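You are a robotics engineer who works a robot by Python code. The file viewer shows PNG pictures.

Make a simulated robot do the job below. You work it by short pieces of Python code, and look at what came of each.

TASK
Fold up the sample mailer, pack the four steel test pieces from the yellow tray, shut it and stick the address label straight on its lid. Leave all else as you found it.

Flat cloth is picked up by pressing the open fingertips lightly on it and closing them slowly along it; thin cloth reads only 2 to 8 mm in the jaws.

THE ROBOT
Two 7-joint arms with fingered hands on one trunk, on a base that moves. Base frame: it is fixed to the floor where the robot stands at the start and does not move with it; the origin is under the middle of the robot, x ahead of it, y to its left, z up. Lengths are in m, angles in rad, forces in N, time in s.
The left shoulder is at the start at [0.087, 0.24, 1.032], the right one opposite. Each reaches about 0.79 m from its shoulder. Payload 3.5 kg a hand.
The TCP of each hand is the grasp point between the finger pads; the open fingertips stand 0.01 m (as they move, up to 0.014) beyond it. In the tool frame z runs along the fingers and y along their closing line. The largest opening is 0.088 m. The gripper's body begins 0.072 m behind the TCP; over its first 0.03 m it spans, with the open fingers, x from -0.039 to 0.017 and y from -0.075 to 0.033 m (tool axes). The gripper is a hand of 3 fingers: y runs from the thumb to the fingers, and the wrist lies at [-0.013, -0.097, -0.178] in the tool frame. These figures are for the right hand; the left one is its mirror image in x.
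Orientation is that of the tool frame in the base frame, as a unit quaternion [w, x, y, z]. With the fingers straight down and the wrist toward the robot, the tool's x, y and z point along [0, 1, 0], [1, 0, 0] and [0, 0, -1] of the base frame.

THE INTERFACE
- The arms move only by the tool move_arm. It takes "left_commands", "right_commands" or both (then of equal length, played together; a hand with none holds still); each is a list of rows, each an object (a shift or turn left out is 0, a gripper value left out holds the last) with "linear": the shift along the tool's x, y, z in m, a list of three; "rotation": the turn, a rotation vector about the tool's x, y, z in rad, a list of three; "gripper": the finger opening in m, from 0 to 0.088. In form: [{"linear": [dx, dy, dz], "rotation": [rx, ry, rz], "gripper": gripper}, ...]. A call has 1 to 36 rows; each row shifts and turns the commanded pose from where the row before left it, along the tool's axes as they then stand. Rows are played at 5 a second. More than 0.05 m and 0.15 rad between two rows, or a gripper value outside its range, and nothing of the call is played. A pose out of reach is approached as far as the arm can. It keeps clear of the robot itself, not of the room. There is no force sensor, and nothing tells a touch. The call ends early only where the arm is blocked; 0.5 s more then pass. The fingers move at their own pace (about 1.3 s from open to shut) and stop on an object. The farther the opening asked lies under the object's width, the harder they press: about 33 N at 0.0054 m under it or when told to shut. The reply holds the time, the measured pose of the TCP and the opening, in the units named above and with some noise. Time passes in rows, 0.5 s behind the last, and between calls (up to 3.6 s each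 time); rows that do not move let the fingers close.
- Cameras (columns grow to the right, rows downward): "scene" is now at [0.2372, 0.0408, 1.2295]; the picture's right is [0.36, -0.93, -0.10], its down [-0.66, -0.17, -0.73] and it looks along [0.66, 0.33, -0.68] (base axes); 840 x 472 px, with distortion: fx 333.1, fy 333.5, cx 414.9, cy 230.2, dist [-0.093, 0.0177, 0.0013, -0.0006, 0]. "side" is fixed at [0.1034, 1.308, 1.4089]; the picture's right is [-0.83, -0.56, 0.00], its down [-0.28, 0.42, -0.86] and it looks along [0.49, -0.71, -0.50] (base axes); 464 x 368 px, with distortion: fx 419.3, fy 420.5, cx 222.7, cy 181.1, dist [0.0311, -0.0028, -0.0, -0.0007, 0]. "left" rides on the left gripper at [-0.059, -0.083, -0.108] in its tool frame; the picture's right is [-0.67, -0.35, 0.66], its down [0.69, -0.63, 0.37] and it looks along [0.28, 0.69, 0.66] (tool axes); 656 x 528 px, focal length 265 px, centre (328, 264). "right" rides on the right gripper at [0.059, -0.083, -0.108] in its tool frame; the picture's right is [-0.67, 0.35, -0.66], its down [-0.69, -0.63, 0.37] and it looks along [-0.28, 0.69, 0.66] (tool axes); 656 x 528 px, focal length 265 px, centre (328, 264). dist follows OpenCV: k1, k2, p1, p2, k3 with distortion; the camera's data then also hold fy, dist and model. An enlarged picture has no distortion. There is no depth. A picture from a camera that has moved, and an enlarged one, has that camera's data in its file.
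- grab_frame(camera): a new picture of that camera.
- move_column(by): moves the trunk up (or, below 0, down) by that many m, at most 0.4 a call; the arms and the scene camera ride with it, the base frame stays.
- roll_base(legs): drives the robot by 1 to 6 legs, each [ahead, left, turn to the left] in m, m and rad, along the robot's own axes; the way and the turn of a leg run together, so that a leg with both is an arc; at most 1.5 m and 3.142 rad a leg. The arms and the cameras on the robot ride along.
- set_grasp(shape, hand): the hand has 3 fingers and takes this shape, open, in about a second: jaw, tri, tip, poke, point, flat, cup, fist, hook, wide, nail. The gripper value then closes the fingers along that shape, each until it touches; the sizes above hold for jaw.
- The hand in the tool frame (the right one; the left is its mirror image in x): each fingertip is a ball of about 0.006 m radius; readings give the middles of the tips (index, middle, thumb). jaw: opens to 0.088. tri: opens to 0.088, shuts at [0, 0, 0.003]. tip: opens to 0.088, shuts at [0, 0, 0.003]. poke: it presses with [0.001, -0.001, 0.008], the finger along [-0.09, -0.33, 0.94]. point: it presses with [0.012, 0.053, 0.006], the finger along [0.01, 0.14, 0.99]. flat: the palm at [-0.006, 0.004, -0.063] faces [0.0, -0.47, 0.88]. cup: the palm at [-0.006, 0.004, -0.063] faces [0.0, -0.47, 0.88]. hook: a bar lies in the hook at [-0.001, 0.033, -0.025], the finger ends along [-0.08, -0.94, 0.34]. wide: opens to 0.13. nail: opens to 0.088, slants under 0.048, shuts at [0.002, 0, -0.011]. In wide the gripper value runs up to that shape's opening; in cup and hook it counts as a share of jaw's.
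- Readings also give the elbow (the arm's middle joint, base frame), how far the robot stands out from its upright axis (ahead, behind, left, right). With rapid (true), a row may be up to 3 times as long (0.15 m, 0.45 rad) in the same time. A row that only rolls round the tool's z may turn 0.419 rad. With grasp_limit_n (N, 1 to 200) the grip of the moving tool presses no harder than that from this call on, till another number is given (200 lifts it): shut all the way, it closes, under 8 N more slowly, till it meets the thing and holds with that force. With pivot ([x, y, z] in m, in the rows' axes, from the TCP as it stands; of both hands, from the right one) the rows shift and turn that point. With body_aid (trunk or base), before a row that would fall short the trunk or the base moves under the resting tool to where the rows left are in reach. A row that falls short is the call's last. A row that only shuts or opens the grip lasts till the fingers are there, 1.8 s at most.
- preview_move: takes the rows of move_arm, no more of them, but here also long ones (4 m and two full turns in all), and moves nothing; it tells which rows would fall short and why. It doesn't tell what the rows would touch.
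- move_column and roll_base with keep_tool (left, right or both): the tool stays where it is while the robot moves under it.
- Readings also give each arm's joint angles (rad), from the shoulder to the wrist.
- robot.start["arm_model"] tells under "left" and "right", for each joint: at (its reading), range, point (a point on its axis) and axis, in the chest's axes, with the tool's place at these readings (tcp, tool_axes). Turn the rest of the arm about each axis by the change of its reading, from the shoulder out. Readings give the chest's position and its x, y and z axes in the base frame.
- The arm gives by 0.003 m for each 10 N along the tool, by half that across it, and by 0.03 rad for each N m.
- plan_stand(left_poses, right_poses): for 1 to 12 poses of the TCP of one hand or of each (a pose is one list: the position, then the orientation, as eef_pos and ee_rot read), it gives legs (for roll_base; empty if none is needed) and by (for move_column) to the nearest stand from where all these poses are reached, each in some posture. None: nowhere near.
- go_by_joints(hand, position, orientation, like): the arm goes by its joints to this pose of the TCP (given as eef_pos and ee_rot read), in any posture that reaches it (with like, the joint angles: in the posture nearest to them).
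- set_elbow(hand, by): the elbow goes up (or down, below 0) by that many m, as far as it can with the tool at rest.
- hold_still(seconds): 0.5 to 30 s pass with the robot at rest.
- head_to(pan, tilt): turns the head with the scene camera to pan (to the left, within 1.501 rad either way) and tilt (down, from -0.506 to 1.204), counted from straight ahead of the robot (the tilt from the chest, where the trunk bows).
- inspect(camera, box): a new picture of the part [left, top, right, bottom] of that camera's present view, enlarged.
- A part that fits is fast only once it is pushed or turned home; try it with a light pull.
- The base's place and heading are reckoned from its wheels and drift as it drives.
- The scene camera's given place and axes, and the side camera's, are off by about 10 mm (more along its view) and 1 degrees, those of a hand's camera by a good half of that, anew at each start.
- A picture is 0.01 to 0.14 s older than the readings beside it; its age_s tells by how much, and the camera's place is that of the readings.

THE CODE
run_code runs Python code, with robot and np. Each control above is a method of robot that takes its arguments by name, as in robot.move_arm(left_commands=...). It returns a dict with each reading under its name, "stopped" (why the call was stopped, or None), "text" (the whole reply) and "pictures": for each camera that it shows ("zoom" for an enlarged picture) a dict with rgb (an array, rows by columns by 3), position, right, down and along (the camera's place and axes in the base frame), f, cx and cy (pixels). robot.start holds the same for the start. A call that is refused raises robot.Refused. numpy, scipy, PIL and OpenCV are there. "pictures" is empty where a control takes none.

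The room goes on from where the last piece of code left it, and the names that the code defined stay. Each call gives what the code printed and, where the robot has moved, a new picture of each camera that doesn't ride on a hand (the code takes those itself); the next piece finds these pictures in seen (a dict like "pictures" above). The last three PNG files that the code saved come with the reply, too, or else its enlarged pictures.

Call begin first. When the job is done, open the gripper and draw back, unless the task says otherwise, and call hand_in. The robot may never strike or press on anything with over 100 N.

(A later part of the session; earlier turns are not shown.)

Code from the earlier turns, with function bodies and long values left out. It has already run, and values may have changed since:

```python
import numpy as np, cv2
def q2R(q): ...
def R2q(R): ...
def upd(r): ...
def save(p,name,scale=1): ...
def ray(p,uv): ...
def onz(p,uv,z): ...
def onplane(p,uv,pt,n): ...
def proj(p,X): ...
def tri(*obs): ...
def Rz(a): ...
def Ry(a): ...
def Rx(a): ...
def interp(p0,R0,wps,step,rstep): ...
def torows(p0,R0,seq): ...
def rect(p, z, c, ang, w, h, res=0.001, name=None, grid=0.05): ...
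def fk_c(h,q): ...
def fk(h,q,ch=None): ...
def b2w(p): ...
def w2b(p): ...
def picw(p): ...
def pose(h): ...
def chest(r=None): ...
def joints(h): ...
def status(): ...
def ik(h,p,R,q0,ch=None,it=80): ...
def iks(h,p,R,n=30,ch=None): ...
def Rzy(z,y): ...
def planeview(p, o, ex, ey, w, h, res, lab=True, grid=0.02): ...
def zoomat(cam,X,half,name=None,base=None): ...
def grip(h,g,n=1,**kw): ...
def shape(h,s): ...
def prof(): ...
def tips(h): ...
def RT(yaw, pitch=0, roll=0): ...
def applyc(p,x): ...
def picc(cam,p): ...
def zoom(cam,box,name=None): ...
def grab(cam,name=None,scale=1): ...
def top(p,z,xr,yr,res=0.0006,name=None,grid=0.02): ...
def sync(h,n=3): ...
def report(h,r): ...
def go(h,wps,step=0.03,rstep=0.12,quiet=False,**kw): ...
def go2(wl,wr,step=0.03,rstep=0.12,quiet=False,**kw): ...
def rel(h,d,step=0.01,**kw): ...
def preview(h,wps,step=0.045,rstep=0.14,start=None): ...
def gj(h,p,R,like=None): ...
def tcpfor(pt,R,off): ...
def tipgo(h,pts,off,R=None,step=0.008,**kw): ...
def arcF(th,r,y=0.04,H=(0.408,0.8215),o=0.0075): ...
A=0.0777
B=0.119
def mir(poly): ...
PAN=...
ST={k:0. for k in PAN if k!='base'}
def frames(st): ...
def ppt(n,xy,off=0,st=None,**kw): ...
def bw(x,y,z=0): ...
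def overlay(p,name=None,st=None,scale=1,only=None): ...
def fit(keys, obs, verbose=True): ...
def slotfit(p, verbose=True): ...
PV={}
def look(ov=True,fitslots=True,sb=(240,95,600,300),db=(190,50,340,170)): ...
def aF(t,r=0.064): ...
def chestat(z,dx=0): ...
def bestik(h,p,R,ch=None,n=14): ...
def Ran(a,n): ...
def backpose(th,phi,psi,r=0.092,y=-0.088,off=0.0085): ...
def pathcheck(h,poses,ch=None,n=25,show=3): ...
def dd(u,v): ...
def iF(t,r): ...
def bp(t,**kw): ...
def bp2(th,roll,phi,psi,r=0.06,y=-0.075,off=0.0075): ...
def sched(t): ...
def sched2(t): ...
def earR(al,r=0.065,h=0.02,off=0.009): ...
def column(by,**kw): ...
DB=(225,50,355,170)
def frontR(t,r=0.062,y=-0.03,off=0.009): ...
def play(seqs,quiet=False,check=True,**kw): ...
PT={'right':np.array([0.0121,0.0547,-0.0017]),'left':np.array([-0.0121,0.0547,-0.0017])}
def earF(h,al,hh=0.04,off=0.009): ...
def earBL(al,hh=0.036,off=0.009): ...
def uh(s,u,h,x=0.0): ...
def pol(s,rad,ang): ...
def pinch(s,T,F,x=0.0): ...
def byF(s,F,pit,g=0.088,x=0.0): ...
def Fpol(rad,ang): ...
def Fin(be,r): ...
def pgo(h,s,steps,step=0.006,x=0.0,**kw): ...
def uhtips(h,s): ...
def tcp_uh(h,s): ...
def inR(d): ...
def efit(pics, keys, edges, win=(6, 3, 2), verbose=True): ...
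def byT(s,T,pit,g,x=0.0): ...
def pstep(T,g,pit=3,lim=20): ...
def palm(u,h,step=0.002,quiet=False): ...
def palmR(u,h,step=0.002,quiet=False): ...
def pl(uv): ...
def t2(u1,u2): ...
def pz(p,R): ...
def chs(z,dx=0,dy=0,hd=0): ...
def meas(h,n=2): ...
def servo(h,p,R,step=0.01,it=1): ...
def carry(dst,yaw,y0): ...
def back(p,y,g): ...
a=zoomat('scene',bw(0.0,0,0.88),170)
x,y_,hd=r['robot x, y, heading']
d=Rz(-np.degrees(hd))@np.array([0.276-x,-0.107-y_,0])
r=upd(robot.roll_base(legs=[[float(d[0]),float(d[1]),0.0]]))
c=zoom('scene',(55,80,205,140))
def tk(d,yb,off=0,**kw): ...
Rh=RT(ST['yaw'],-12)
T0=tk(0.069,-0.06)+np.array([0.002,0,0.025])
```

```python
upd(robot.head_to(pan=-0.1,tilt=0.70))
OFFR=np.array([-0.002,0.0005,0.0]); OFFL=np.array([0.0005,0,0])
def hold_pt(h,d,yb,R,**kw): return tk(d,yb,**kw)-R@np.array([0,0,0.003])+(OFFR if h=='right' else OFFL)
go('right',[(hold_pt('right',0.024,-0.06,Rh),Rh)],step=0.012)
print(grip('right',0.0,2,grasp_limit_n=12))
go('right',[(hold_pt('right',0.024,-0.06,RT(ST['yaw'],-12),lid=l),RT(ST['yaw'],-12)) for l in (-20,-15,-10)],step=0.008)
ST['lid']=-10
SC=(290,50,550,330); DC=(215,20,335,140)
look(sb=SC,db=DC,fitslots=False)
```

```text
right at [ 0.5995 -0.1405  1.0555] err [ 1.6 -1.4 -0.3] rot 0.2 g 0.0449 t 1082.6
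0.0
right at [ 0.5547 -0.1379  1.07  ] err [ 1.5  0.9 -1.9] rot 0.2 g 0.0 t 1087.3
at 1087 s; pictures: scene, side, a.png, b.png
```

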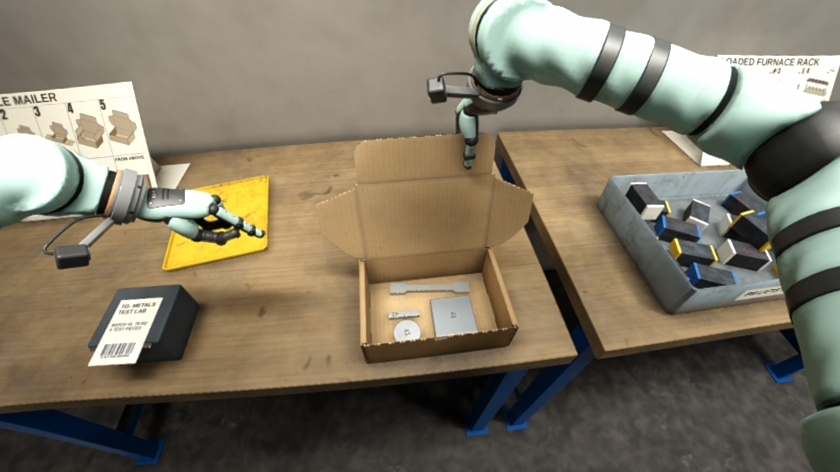

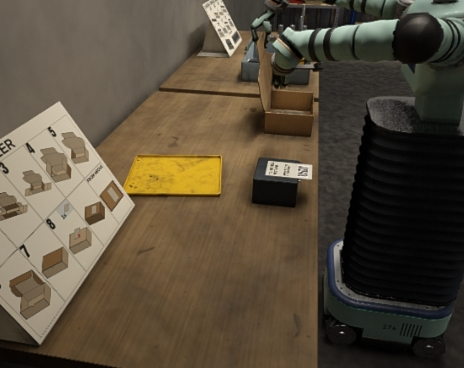

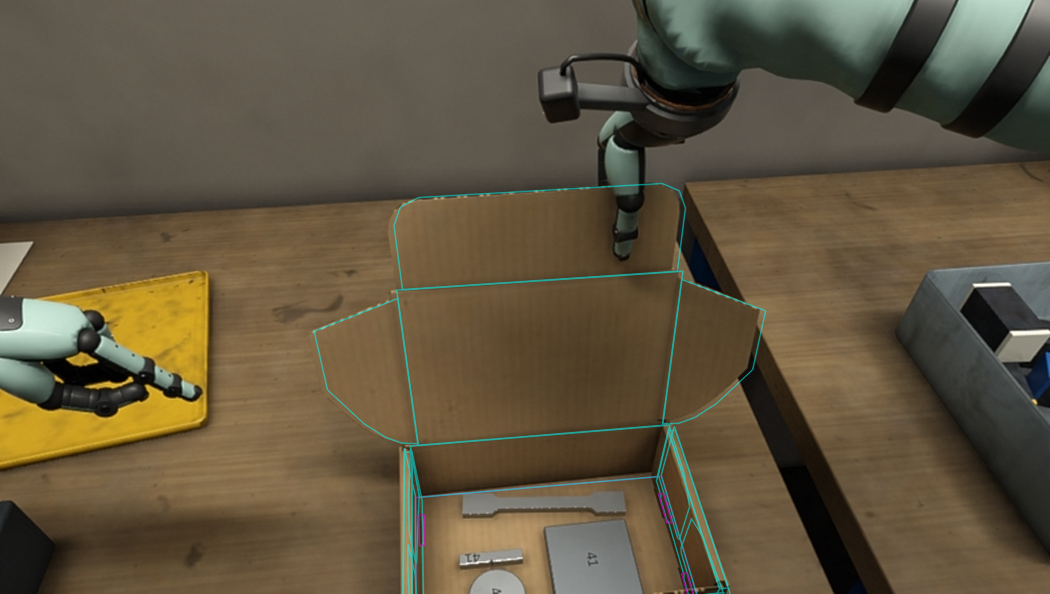

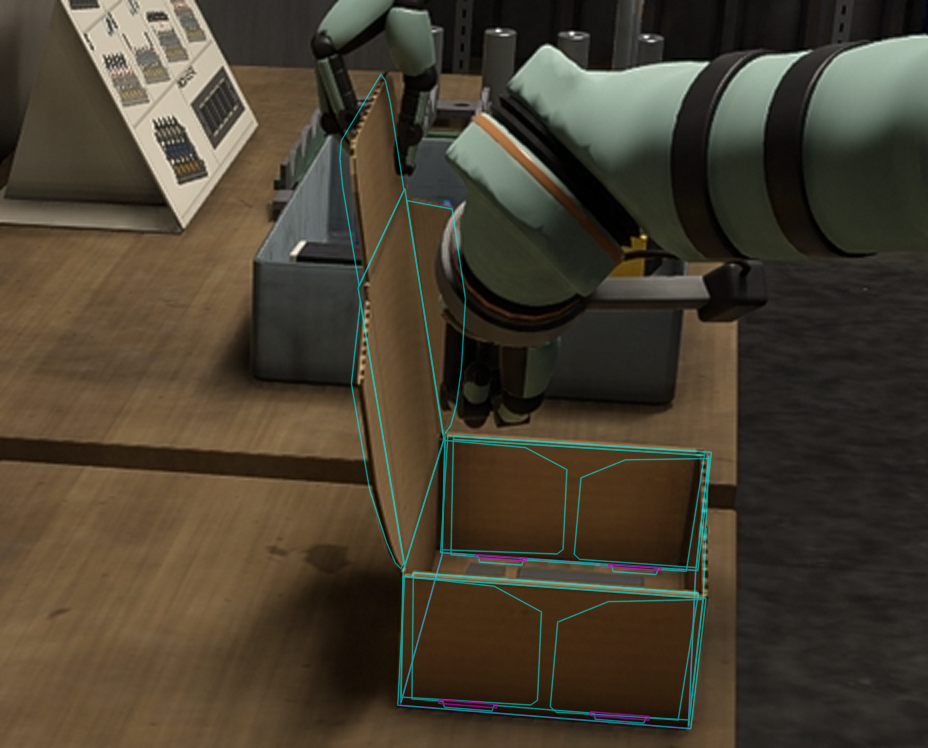

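```python
ST.update(lid=-9,tuck=3)
def dfpose(s,a,off=-0.0078,r=0.05,xf=0.255):
    h='left' if s>0 else 'right'; n='dfL' if s>0 else 'dfR'
    X=ppt(n,(xf,s*(0.1083+r)),off,**{n:a}); f=np.clip(a/135,0,1)
    R=RT(-s*(97-37*f),12+8*f,-s*10*(1-f))
    return X-R@PT[h],R
p0,R0=dfpose(1,0,-0.022)
go('left',[(p0+np.array([-0.03,0.075,0.02]),RT(-85,12,-3)),(p0+np.array([0.003,0.05,0.01]),R0),(p0,R0)],step=0.02)
status(); print(tips('left').round(4))
look(sb=SC,db=DC,fitslots=False)
grab('left','c.png',1.2)
```

```text
left at [0.579  0.1287 0.9774] err [ 2.1 -1.9 -0.4] rot 0.3 g 0.0 t 1090.5
left [0.579  0.1287 0.9774] z [-0.2  -0.18 -0.96] y [-0.09 -0.98  0.2 ] g 0.0 point j [ 1.33  0.64 -0.83  0.79  2.65 -1.9  -0.64] el [0.35 0.32 1.12]
right [ 0.5551 -0.1379  1.0696] z [-0.21  0.01 -0.98] y [ 0.98 -0.01 -0.21] g 0.0 jaw j [ 1.61  0.96 -1.13  1.66  1.89 -1.8   1.62] el [ 0.33 -0.39  1.22]
t 1090.5 chest [ 0.0128 -0.0007  1.1695] base [0.2788, -0.1103, 0.413] stopped None
[[0.5634 0.0805 0.987 ]
 [0.597  0.1423 1.0215]
 [0.5664 0.1096 1.0074]]
at 1091 s; pictures: scene, side, a.png, b.png, c.png
```

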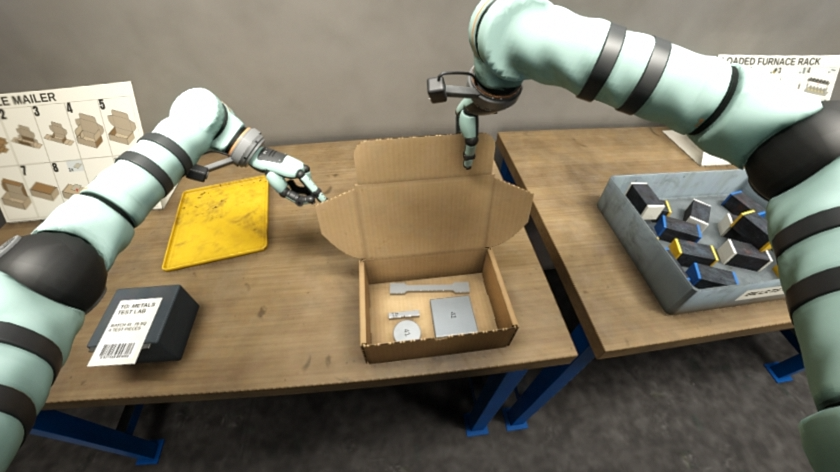

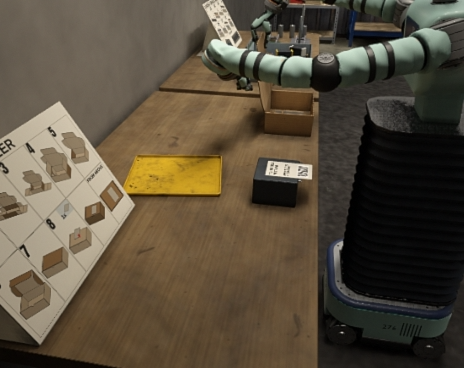

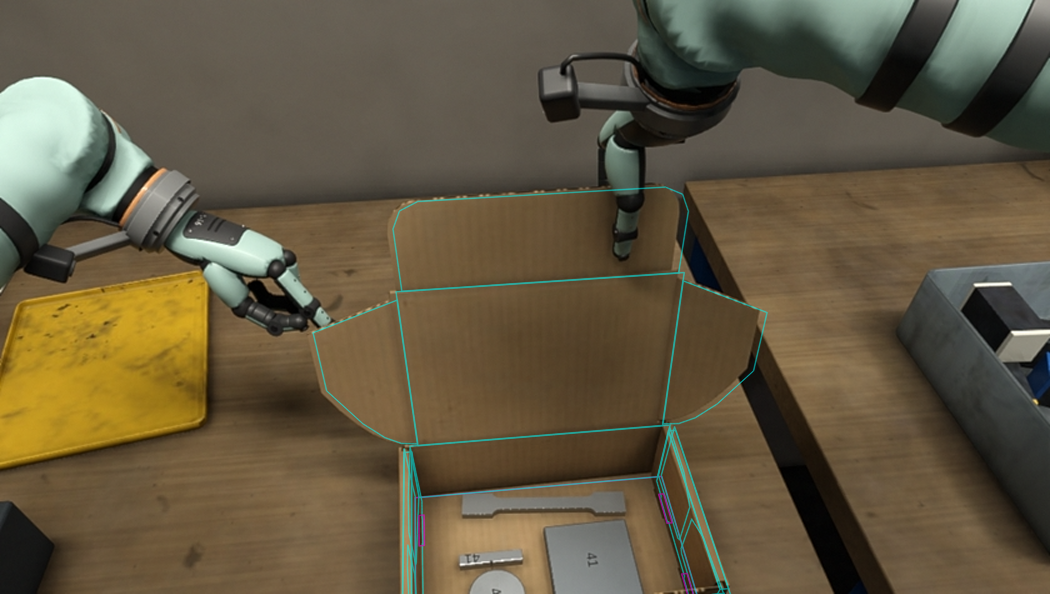

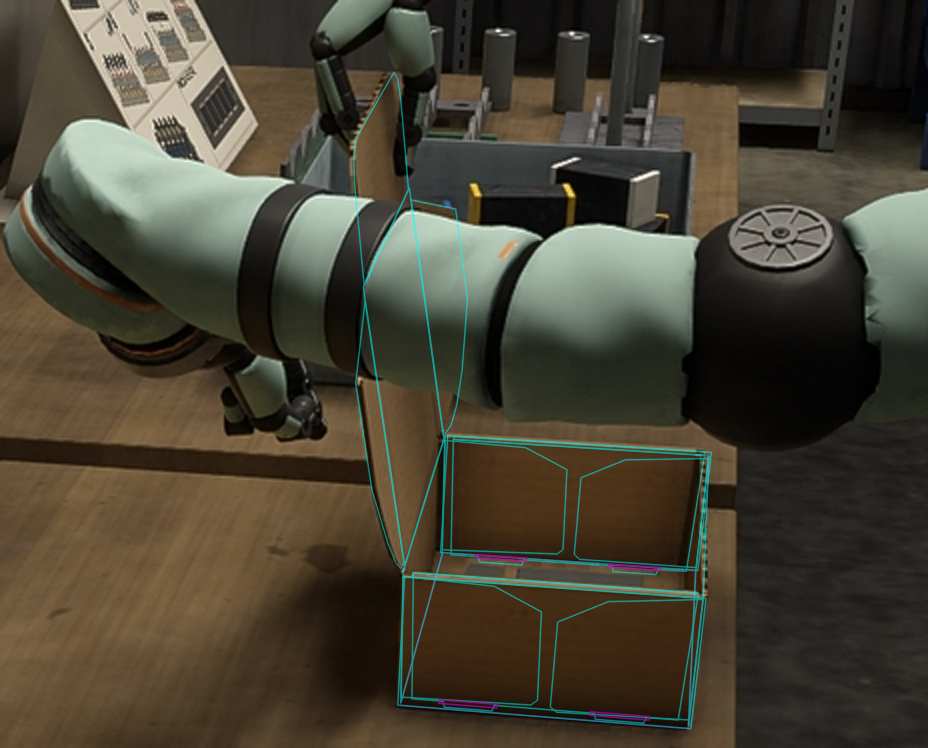

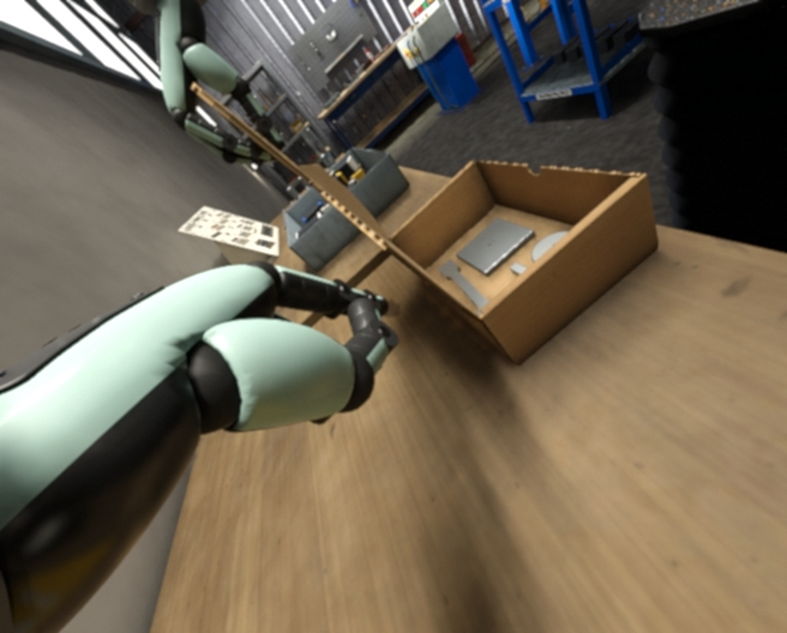

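```python
go('left',[dfpose(1,a) for a in range(0,91,10)],step=0.008,rstep=0.08)
ST['dfL']=90
print(tips('left').round(4),tips('right').round(4))
look(sb=SC,db=DC,fitslots=False)
```

```text
left at [0.4868 0.0886 0.9879] err [ 2.1 -1.5  0.1] rot 0.3 g 0.0 t 1095.0
[[0.4918 0.0372 1.0049]
 [0.4912 0.111  1.0319]
 [0.4795 0.0676 1.0184]] [[ 0.5552 -0.1315  1.0668]
 [ 0.5593 -0.1473  1.066 ]
 [ 0.5459 -0.1381  1.0685]]
at 1095 s; pictures: scene, side, a.png, b.png
```

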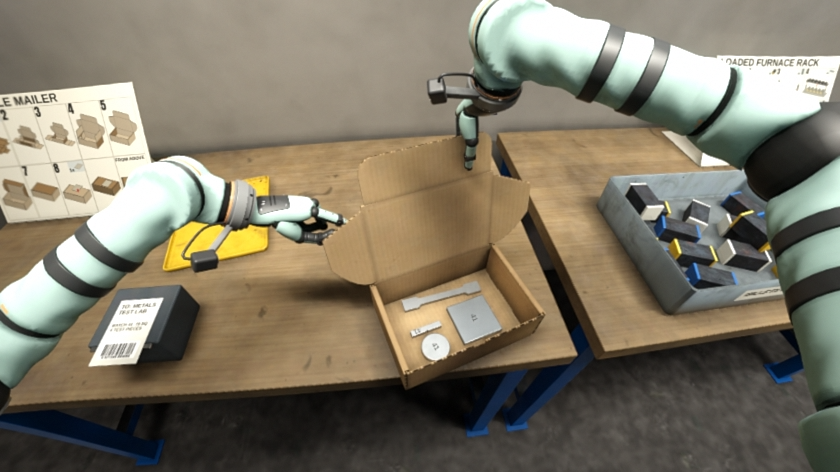

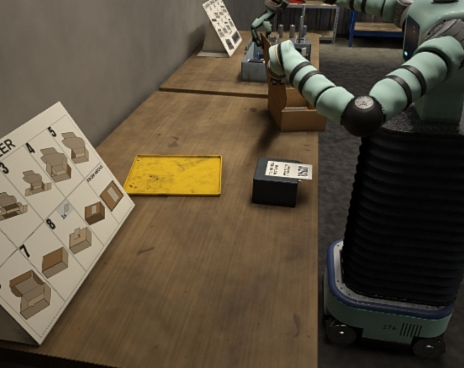

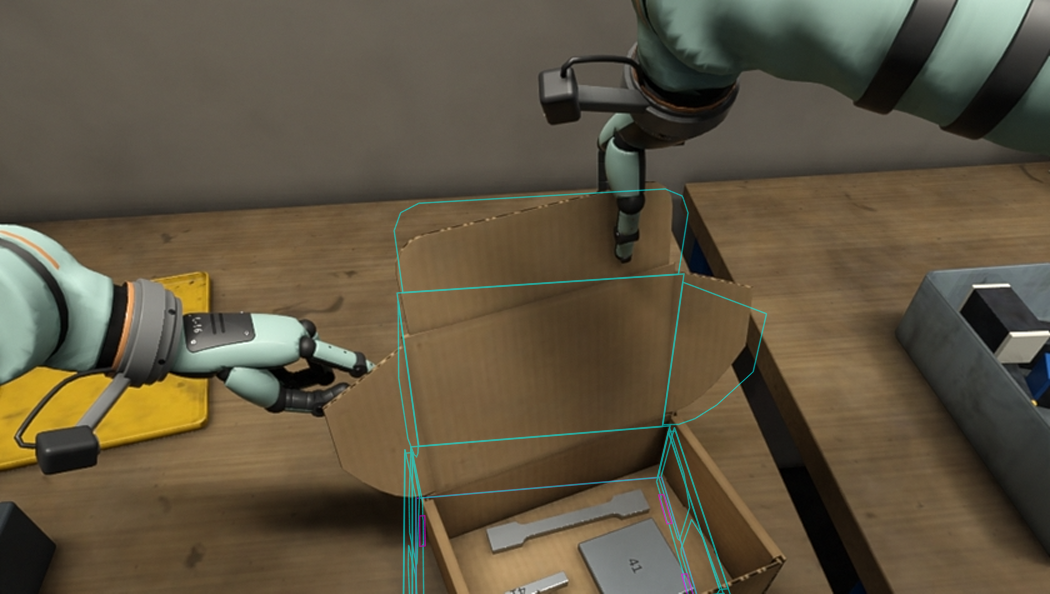

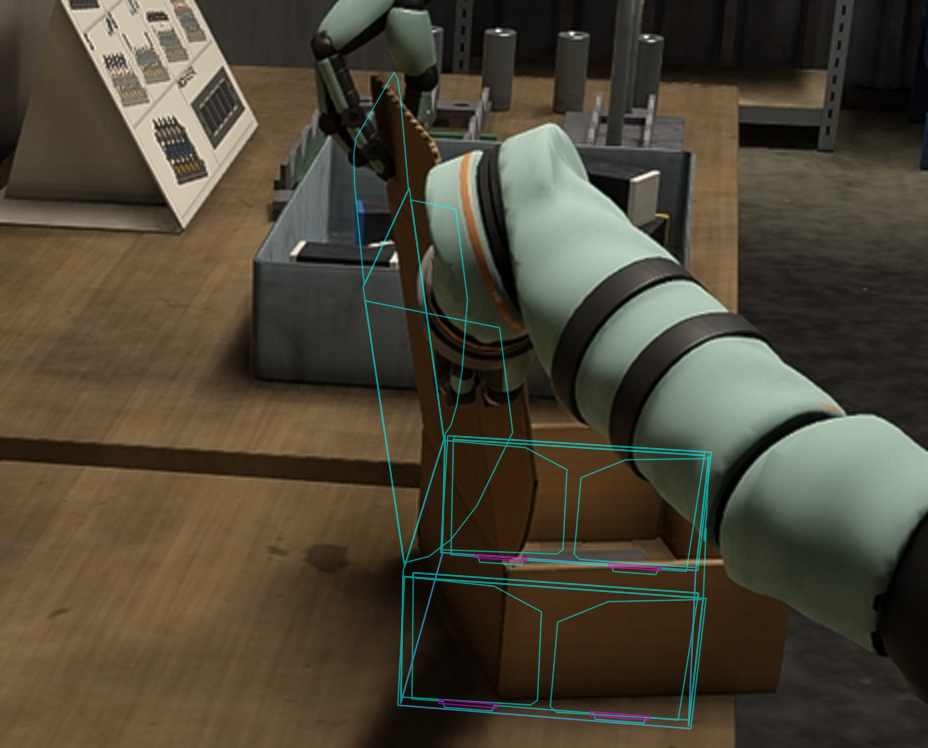

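```python
PV['a']=a=zoom('scene',(310,130,560,400)); save(a,'a.png',1.25)
ST0=dict(ST)
```

```text
at 1095 s; pictures: a.png
```

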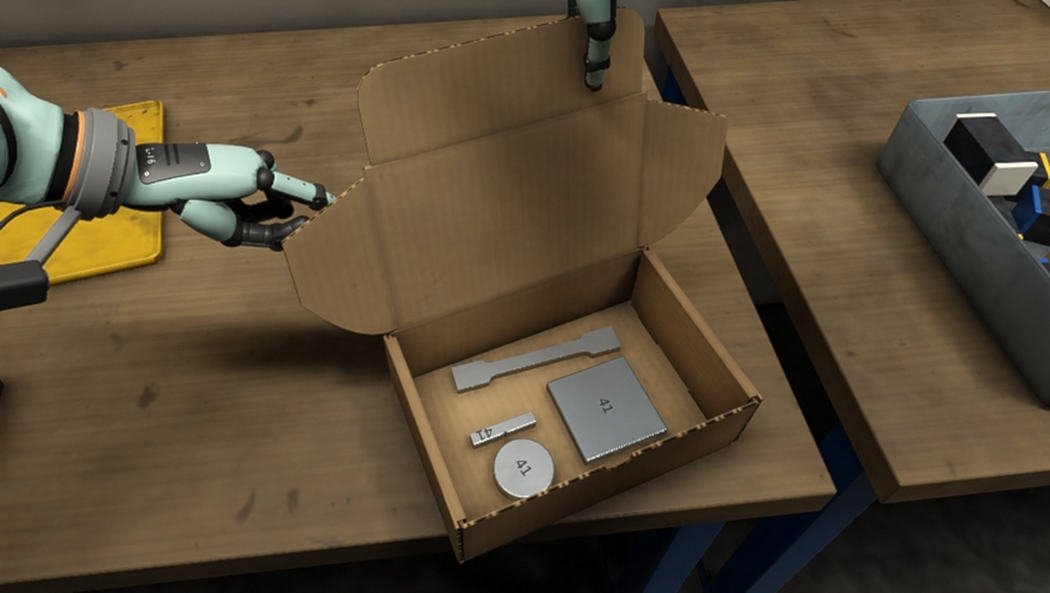

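```python
k=1.25; U=lambda u,v:((u+0.5)/k-0.5,(v+0.5)/k-0.5)
obs=[(a,'front',(-0.1515,0.1152),U(464,526)),(a,'front',(-0.1515,-0.1152),U(752,402)),(a,'base',(-A,B),U(461,561)),(a,'lid',(0.154,-0.1083),U(641,248)),(a,'lid',(0.305,0.1083),U(366,168)),(a,'lid',(0.305,-0.1083),U(647,93)),
 (a,'dfL',(0.275,0.1743),U(283,243)),(a,'dfL',(0.22,0.1743),U(301,305)),(a,'dfR',(0.275,-0.1743),U(725,116)),(a,'dfR',(0.22,-0.1743),U(722,175))]
ST['dfL']=15
fit(['x','y','yaw','lid','dfL','dfR'],obs)
rel('left',[0.02,0.02,0.0],step=0.008)
rel('left',[0.0,0.07,0.03],step=0.02)
SC2=(310,130,560,400)
look(sb=SC2,db=DC,fitslots=False)
```

```text
{'x': 0.4228, 'y': -0.1111, 'yaw': 15.8611, 'lid': -10.1777, 'dfL': 11.8422, 'dfR': 13.6101} res mm [-0.3 -1.3  2.8  0.2 -0.3  0.8 -3.3  1.8 -0.2  0.1  0.1 -0.6  0.2 -0.3  1.1 -0.6  2.1 -0.2 -2.2  0.3]
left at [0.505  0.1091 0.987 ] err [ 0.4 -1.  -0.8] rot 0.3 g 0.0 t 1096.1
left at [0.5058 0.179  1.0179] err [ 1.1 -1.   0.1] rot 0.3 g 0.0 t 1097.7
at 1098 s; pictures: scene, side, a.png, b.png
```

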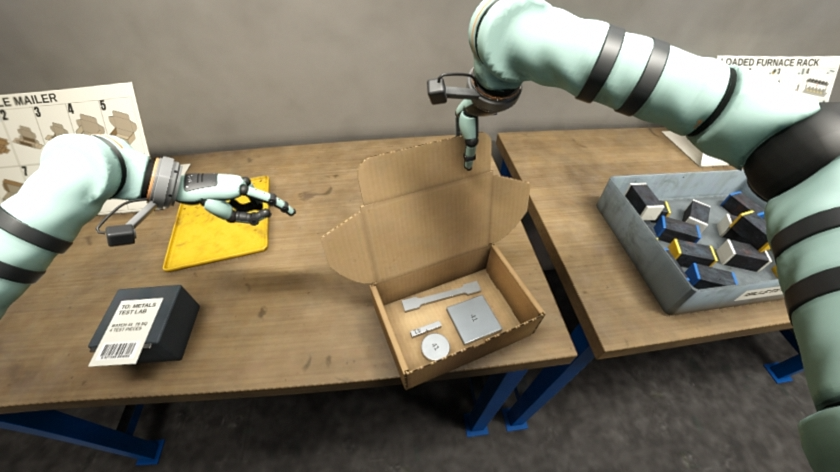

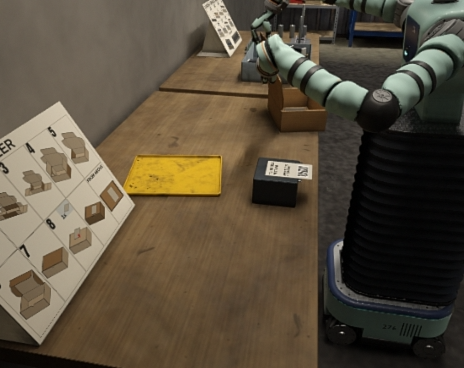

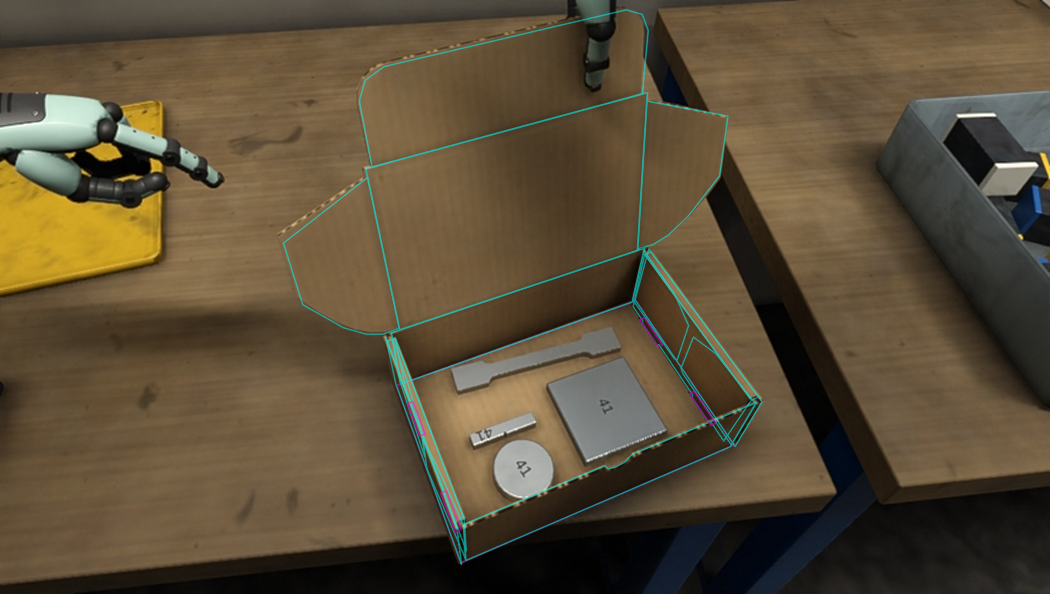

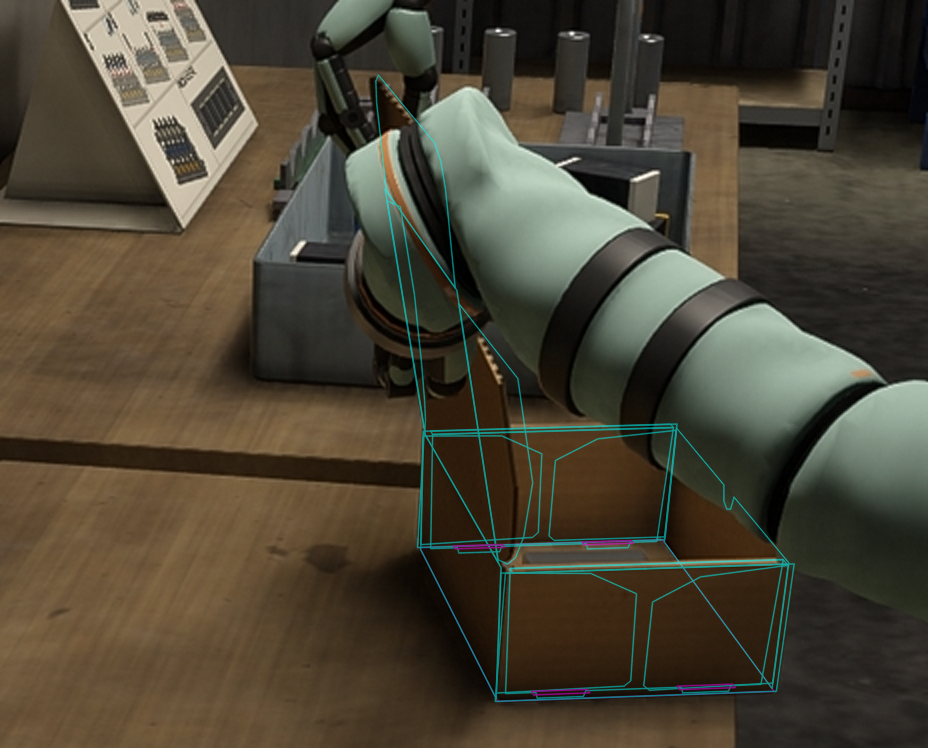

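```python
ST['dfL']=4
go('left',[(np.array([0.43,0.14,1.02]),RT(-72,8))])
shape('left','jaw')
piv=tk(0.024,-0.06); piv[2]=0
Rw=RT(-90+ST['yaw'],0); g0=uh(1,-0.004,0.048,-0.035)
go('left',[(g0+np.array([0,0.02,0.09]),Rw,0.05),(g0+np.array([0,0,0.05]),Rw),(g0,Rw)],step=0.018)
print(grip('left',0.0,2,grasp_limit_n=8))
def rotabout(p,R,c,d): return c+Rz(d)@(p-c),Rz(d)@R
dy=-ST['yaw']
go('left',[rotabout(g0,Rw,piv,dy*t) for t in np.linspace(0.1,1,10)],step=0.006)
c=piv+Rz(dy)@(np.array([ST['x'],ST['y'],0])-piv); ST.update(x=float(c[0]),y=float(c[1]),yaw=0.0)
print(grip('left',0.05,2))
rel('left',[0,0,0.07],step=0.015); rel('left',[0,0.10,0.03],step=0.03)
look(sb=SC2,db=DC,fitslots=False); print(ST)
```

```text
left at [0.4314 0.1392 1.02  ] err [ 1.4 -0.8 -0. ] rot 0.3 g 0.0 t 1098.9
left at [ 0.359  -0.0128  0.8706] err [ 1.3 -2.8 -0.4] rot 0.2 g 0.0502 t 1103.6
0.005
left at [0.4016 0.0367 0.8712] err [ 1.8 -1.3  0.2] rot 0.2 g 0.0041 t 1111.3
0.0494
left at [0.4004 0.0367 0.9411] err [ 0.7 -1.2  0.1] rot 0.2 g 0.0494 t 1114.6
left at [0.4009 0.1374 0.9724] err [ 1.1 -0.6  1.4] rot 0.1 g 0.0494 t 1116.0
{'front': 90, 'back': 88, 'lid': -10.177692350955772, 'tuck': 3, 'feL': 87, 'beL': 88, 'soL': 89, 'srL': 90, 'siL': 90, 'dfL': 4, 'feR': 90, 'beR': 90, 'soR': 90, 'srR': 90, 'siR': 90, 'dfR': 13.610112509550246, 'x': 0.43474206220947215, 'y': -0.07706325278368417, 'yaw': 0.0}
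at 1116 s; pictures: scene, side, a.png, b.png
```

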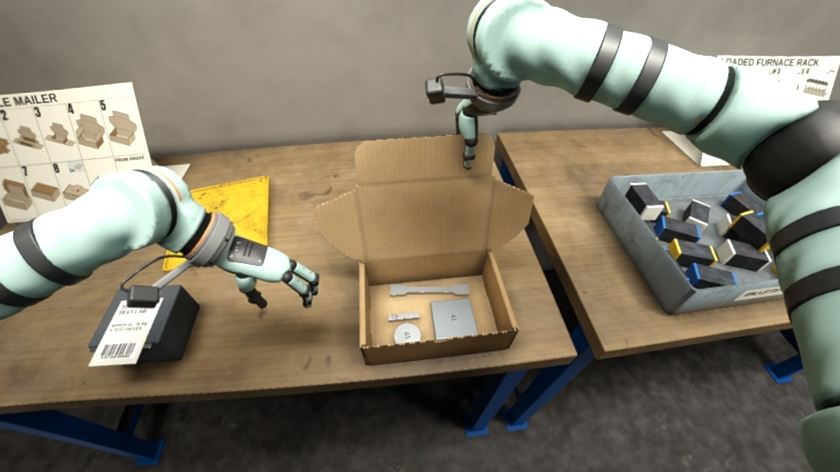

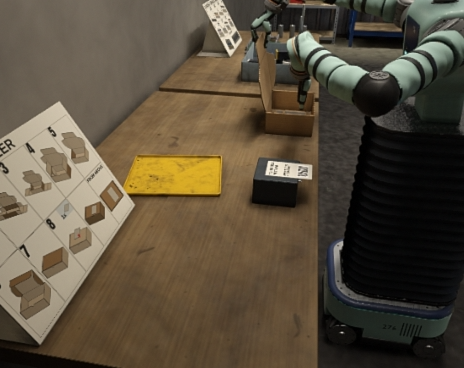

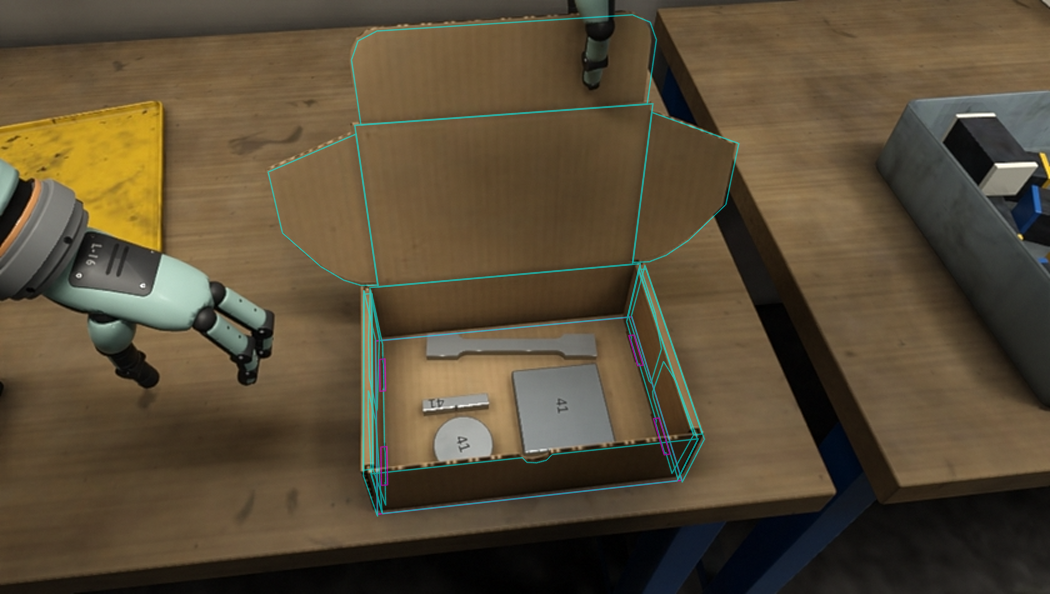

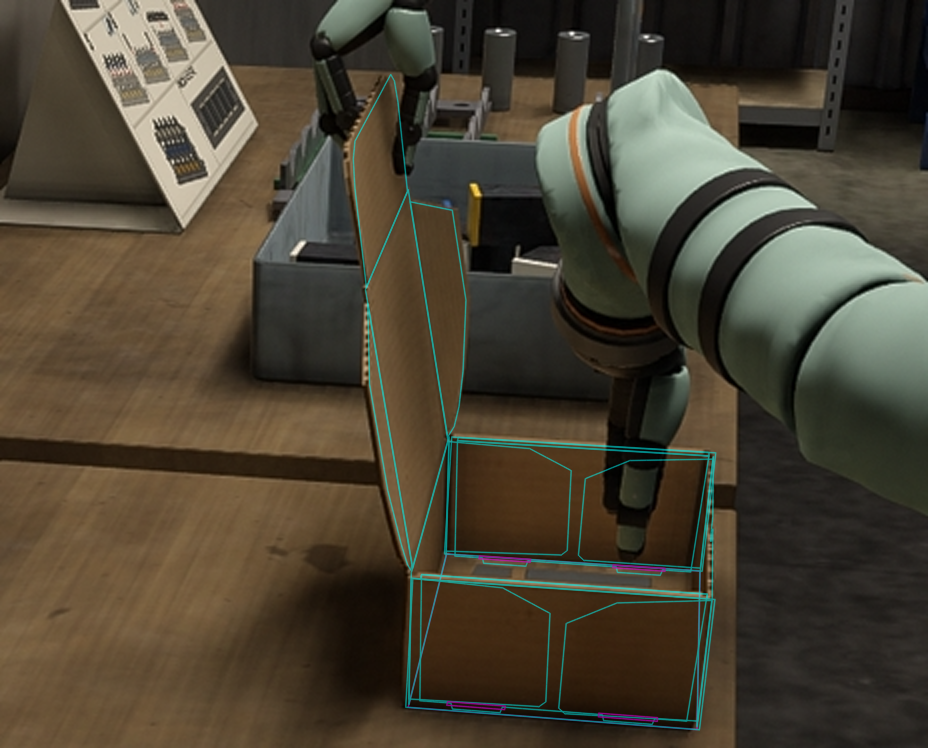

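```python
ST.update(x=0.4358,y=-0.0768,yaw=-0.2,lid=-10,tuck=2,dfL=3)
print(grip('right',0.016,2,grasp_limit_n=200))
Rh=RT(ST['yaw'],-12)
go('right',[(hold_pt('right',0.016,-0.06,Rh)+np.array([-0.004,0,0]),Rh),(hold_pt('right',0.016,0.088,Rh)+np.array([-0.004,0,0]),Rh),(hold_pt('right',0.016,0.088,Rh),Rh)],step=0.015)
print(grip('right',0.0,2,grasp_limit_n=200))
go('left',[(np.array([0.47,0.20,1.02]),RT(-80,10))])
shape('left','point')
def dfpose(s,a,off=-0.0078,r=0.054,xf=0.25):
    h='left' if s>0 else 'right'; n='dfL' if s>0 else 'dfR'
    X=ppt(n,(xf,s*(0.1083+r)),off,**{n:a}); f=np.clip(a/135,0,1)
    R=RT(-s*(100-35*f),12+20*f,-s*10*(1-f))
    return X-R@PT[h],R
p0,R0=dfpose(1,0,-0.02)
go('left',[(p0+np.array([-0.03,0.075,0.02]),RT(-88,12,-3)),(p0+np.array([0.003,0.05,0.01]),R0),(p0,R0)],step=0.02)
status()
look(sb=SC2,db=DC,fitslots=False)
```

```text
0.0139
right at [0.5514 0.0129 1.0624] err [ 2.1  1.6 -1.7] rot 0.6 g 0.014 t 1120.4
0.0
left at [0.4706 0.1999 1.0196] err [ 0.6 -0.1 -0.4] rot 0.2 g 0.0494 t 1124.1
left at [0.5751 0.1364 0.9727] err [0.1 0.7 0.1] rot 0.2 g 0.0804 t 1128.9
left [0.5751 0.1364 0.9727] z [-0.21 -0.17 -0.96] y [-0.14 -0.97  0.21] g 0.0804 point j [ 1.3   0.57 -0.64  0.74  2.57 -2.08 -0.58] el [0.35 0.31 1.11]
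right [0.5509 0.0113 1.0641] z [-0.21 -0.   -0.98] y [ 0.98 -0.01 -0.21] g 0.0 jaw j [ 1.76  0.55 -1.21  1.4   1.86 -1.85  1.81] el [ 0.37 -0.26  1.23]
t 1128.9 chest [ 0.0136 -0.001   1.1696] base [0.2788, -0.1103, 0.413] stopped None
at 1129 s; pictures: scene, side, a.png, b.png
```

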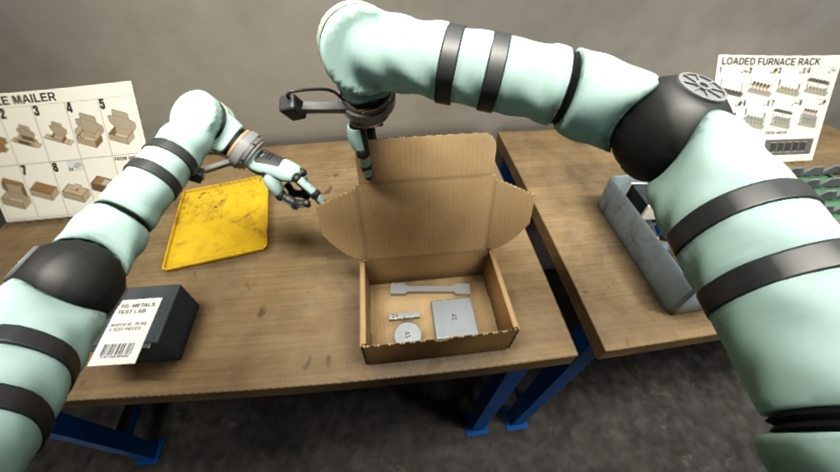

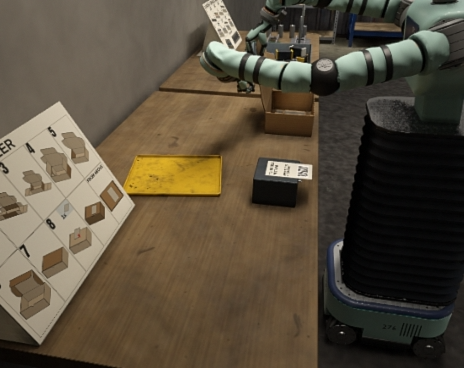

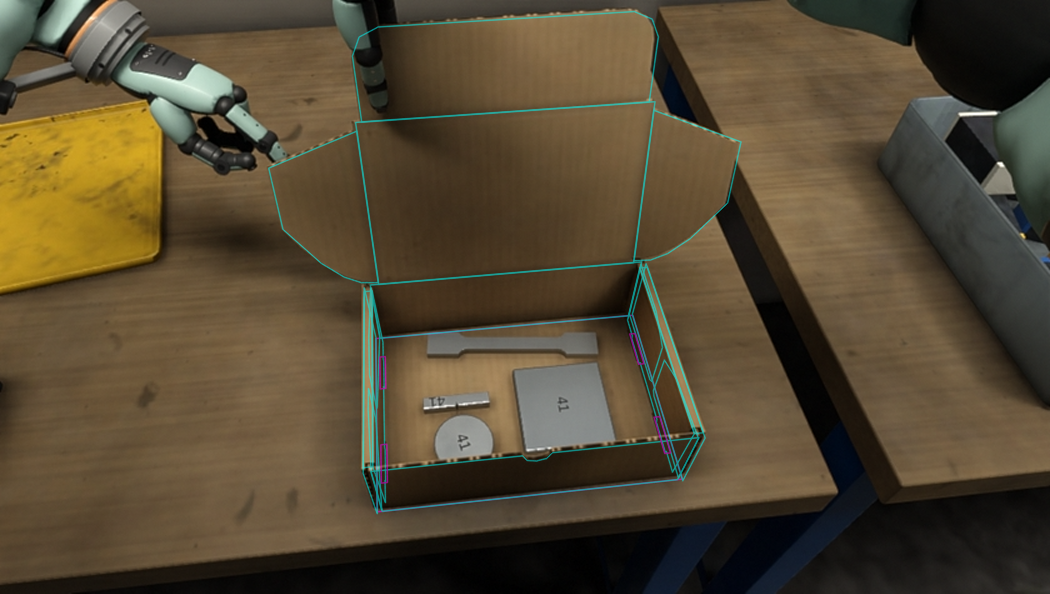

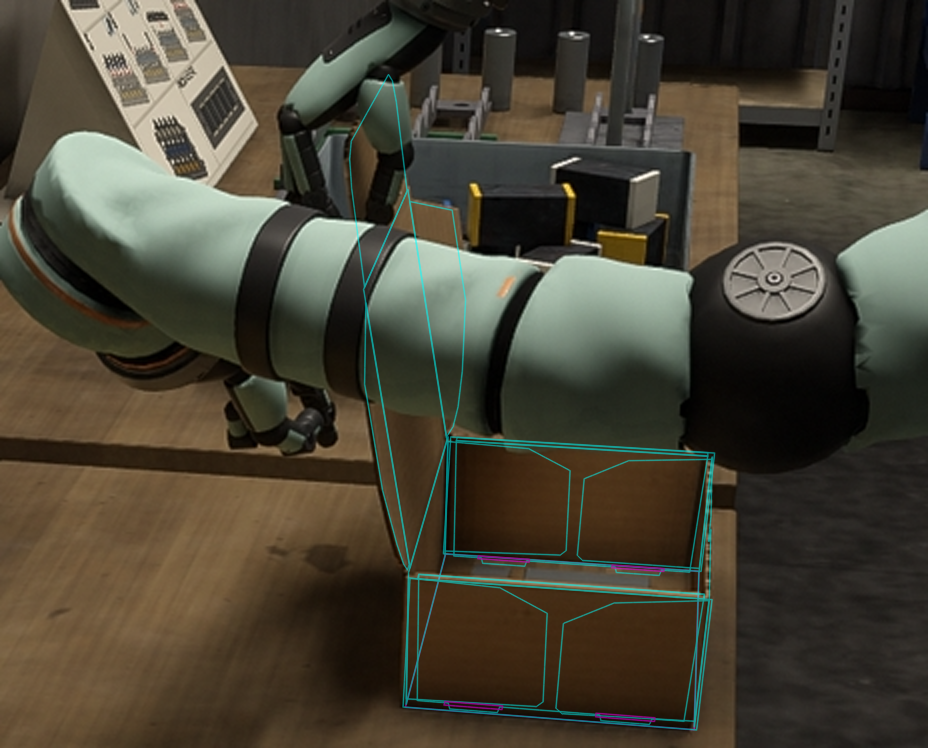

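```python
q,R=pose('left'); print(((tips('left')-q)@R).round(4))
go('left',[dfpose(1,a) for a in range(0,46,9)],step=0.006,rstep=0.08)
ST['dfL']=45
look(sb=SC2,db=DC,fitslots=False)
```

```text
[[-0.0106  0.0532 -0.0003]
 [ 0.0077 -0.0059 -0.0476]
 [-0.0149  0.0262 -0.0228]]
left at [0.5146 0.1264 0.9784] err [ 1.6 -0.1  0.3] rot 0.2 g 0.0002 t 1132.0
at 1132 s; pictures: scene, side, a.png, b.png
```

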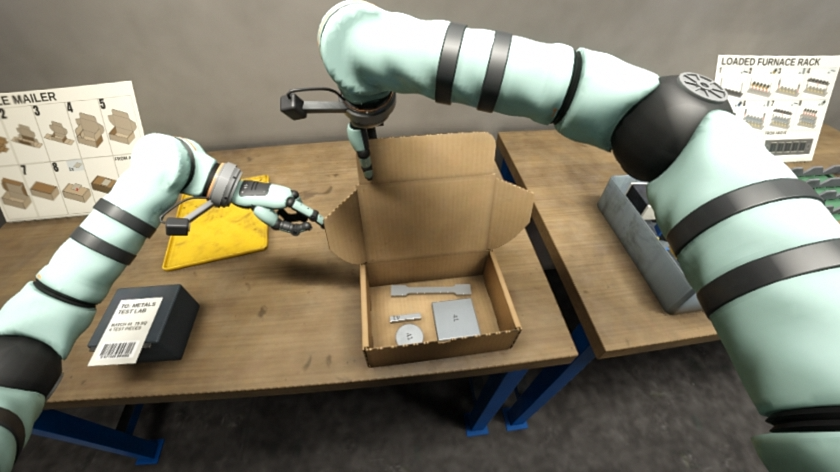

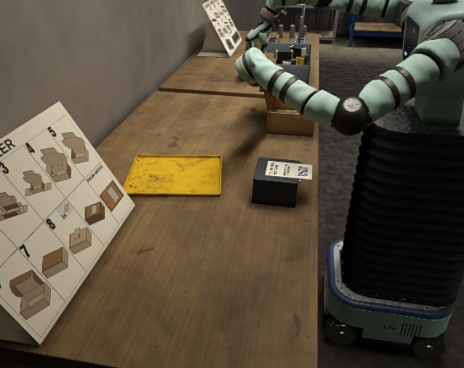

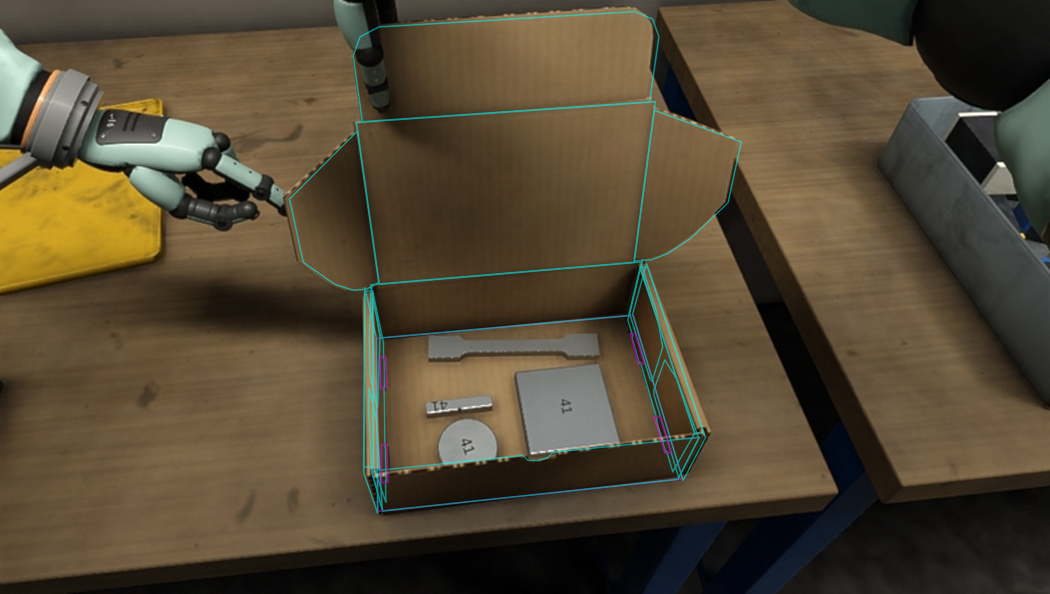

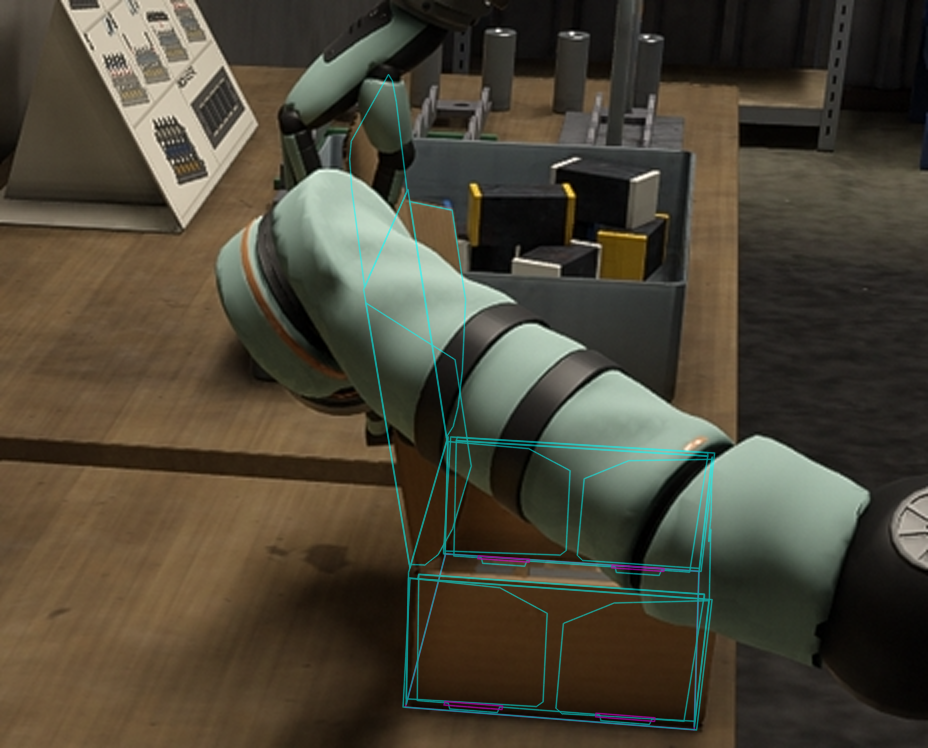

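```python
go('left',[dfpose(1,a) for a in range(54,91,9)],step=0.006,rstep=0.08)
ST['dfL']=90
status()
look(sb=SC2,db=DC,fitslots=False)
```

```text
left at [0.4837 0.089  0.9769] err [ 0.9 -0.  -0.4] rot 0.1 g 0.0002 t 1134.5
left [0.4837 0.089  0.9769] z [ 0.05 -0.43 -0.9 ] y [ 0.23 -0.87  0.43] g 0.0002 point j [ 0.72  0.77 -0.41  1.82  2.   -1.26 -0.27] el [0.24 0.41 1.01]
right [0.5508 0.011  1.0643] z [-0.21 -0.01 -0.98] y [ 0.98 -0.   -0.21] g 0.0 jaw j [ 1.76  0.55 -1.21  1.4   1.86 -1.86  1.81] el [ 0.37 -0.26  1.23]
t 1134.5 chest [0.012  0.0008 1.1693] base [0.2788, -0.1103, 0.413] stopped None
at 1135 s; pictures: scene, side, a.png, b.png
```

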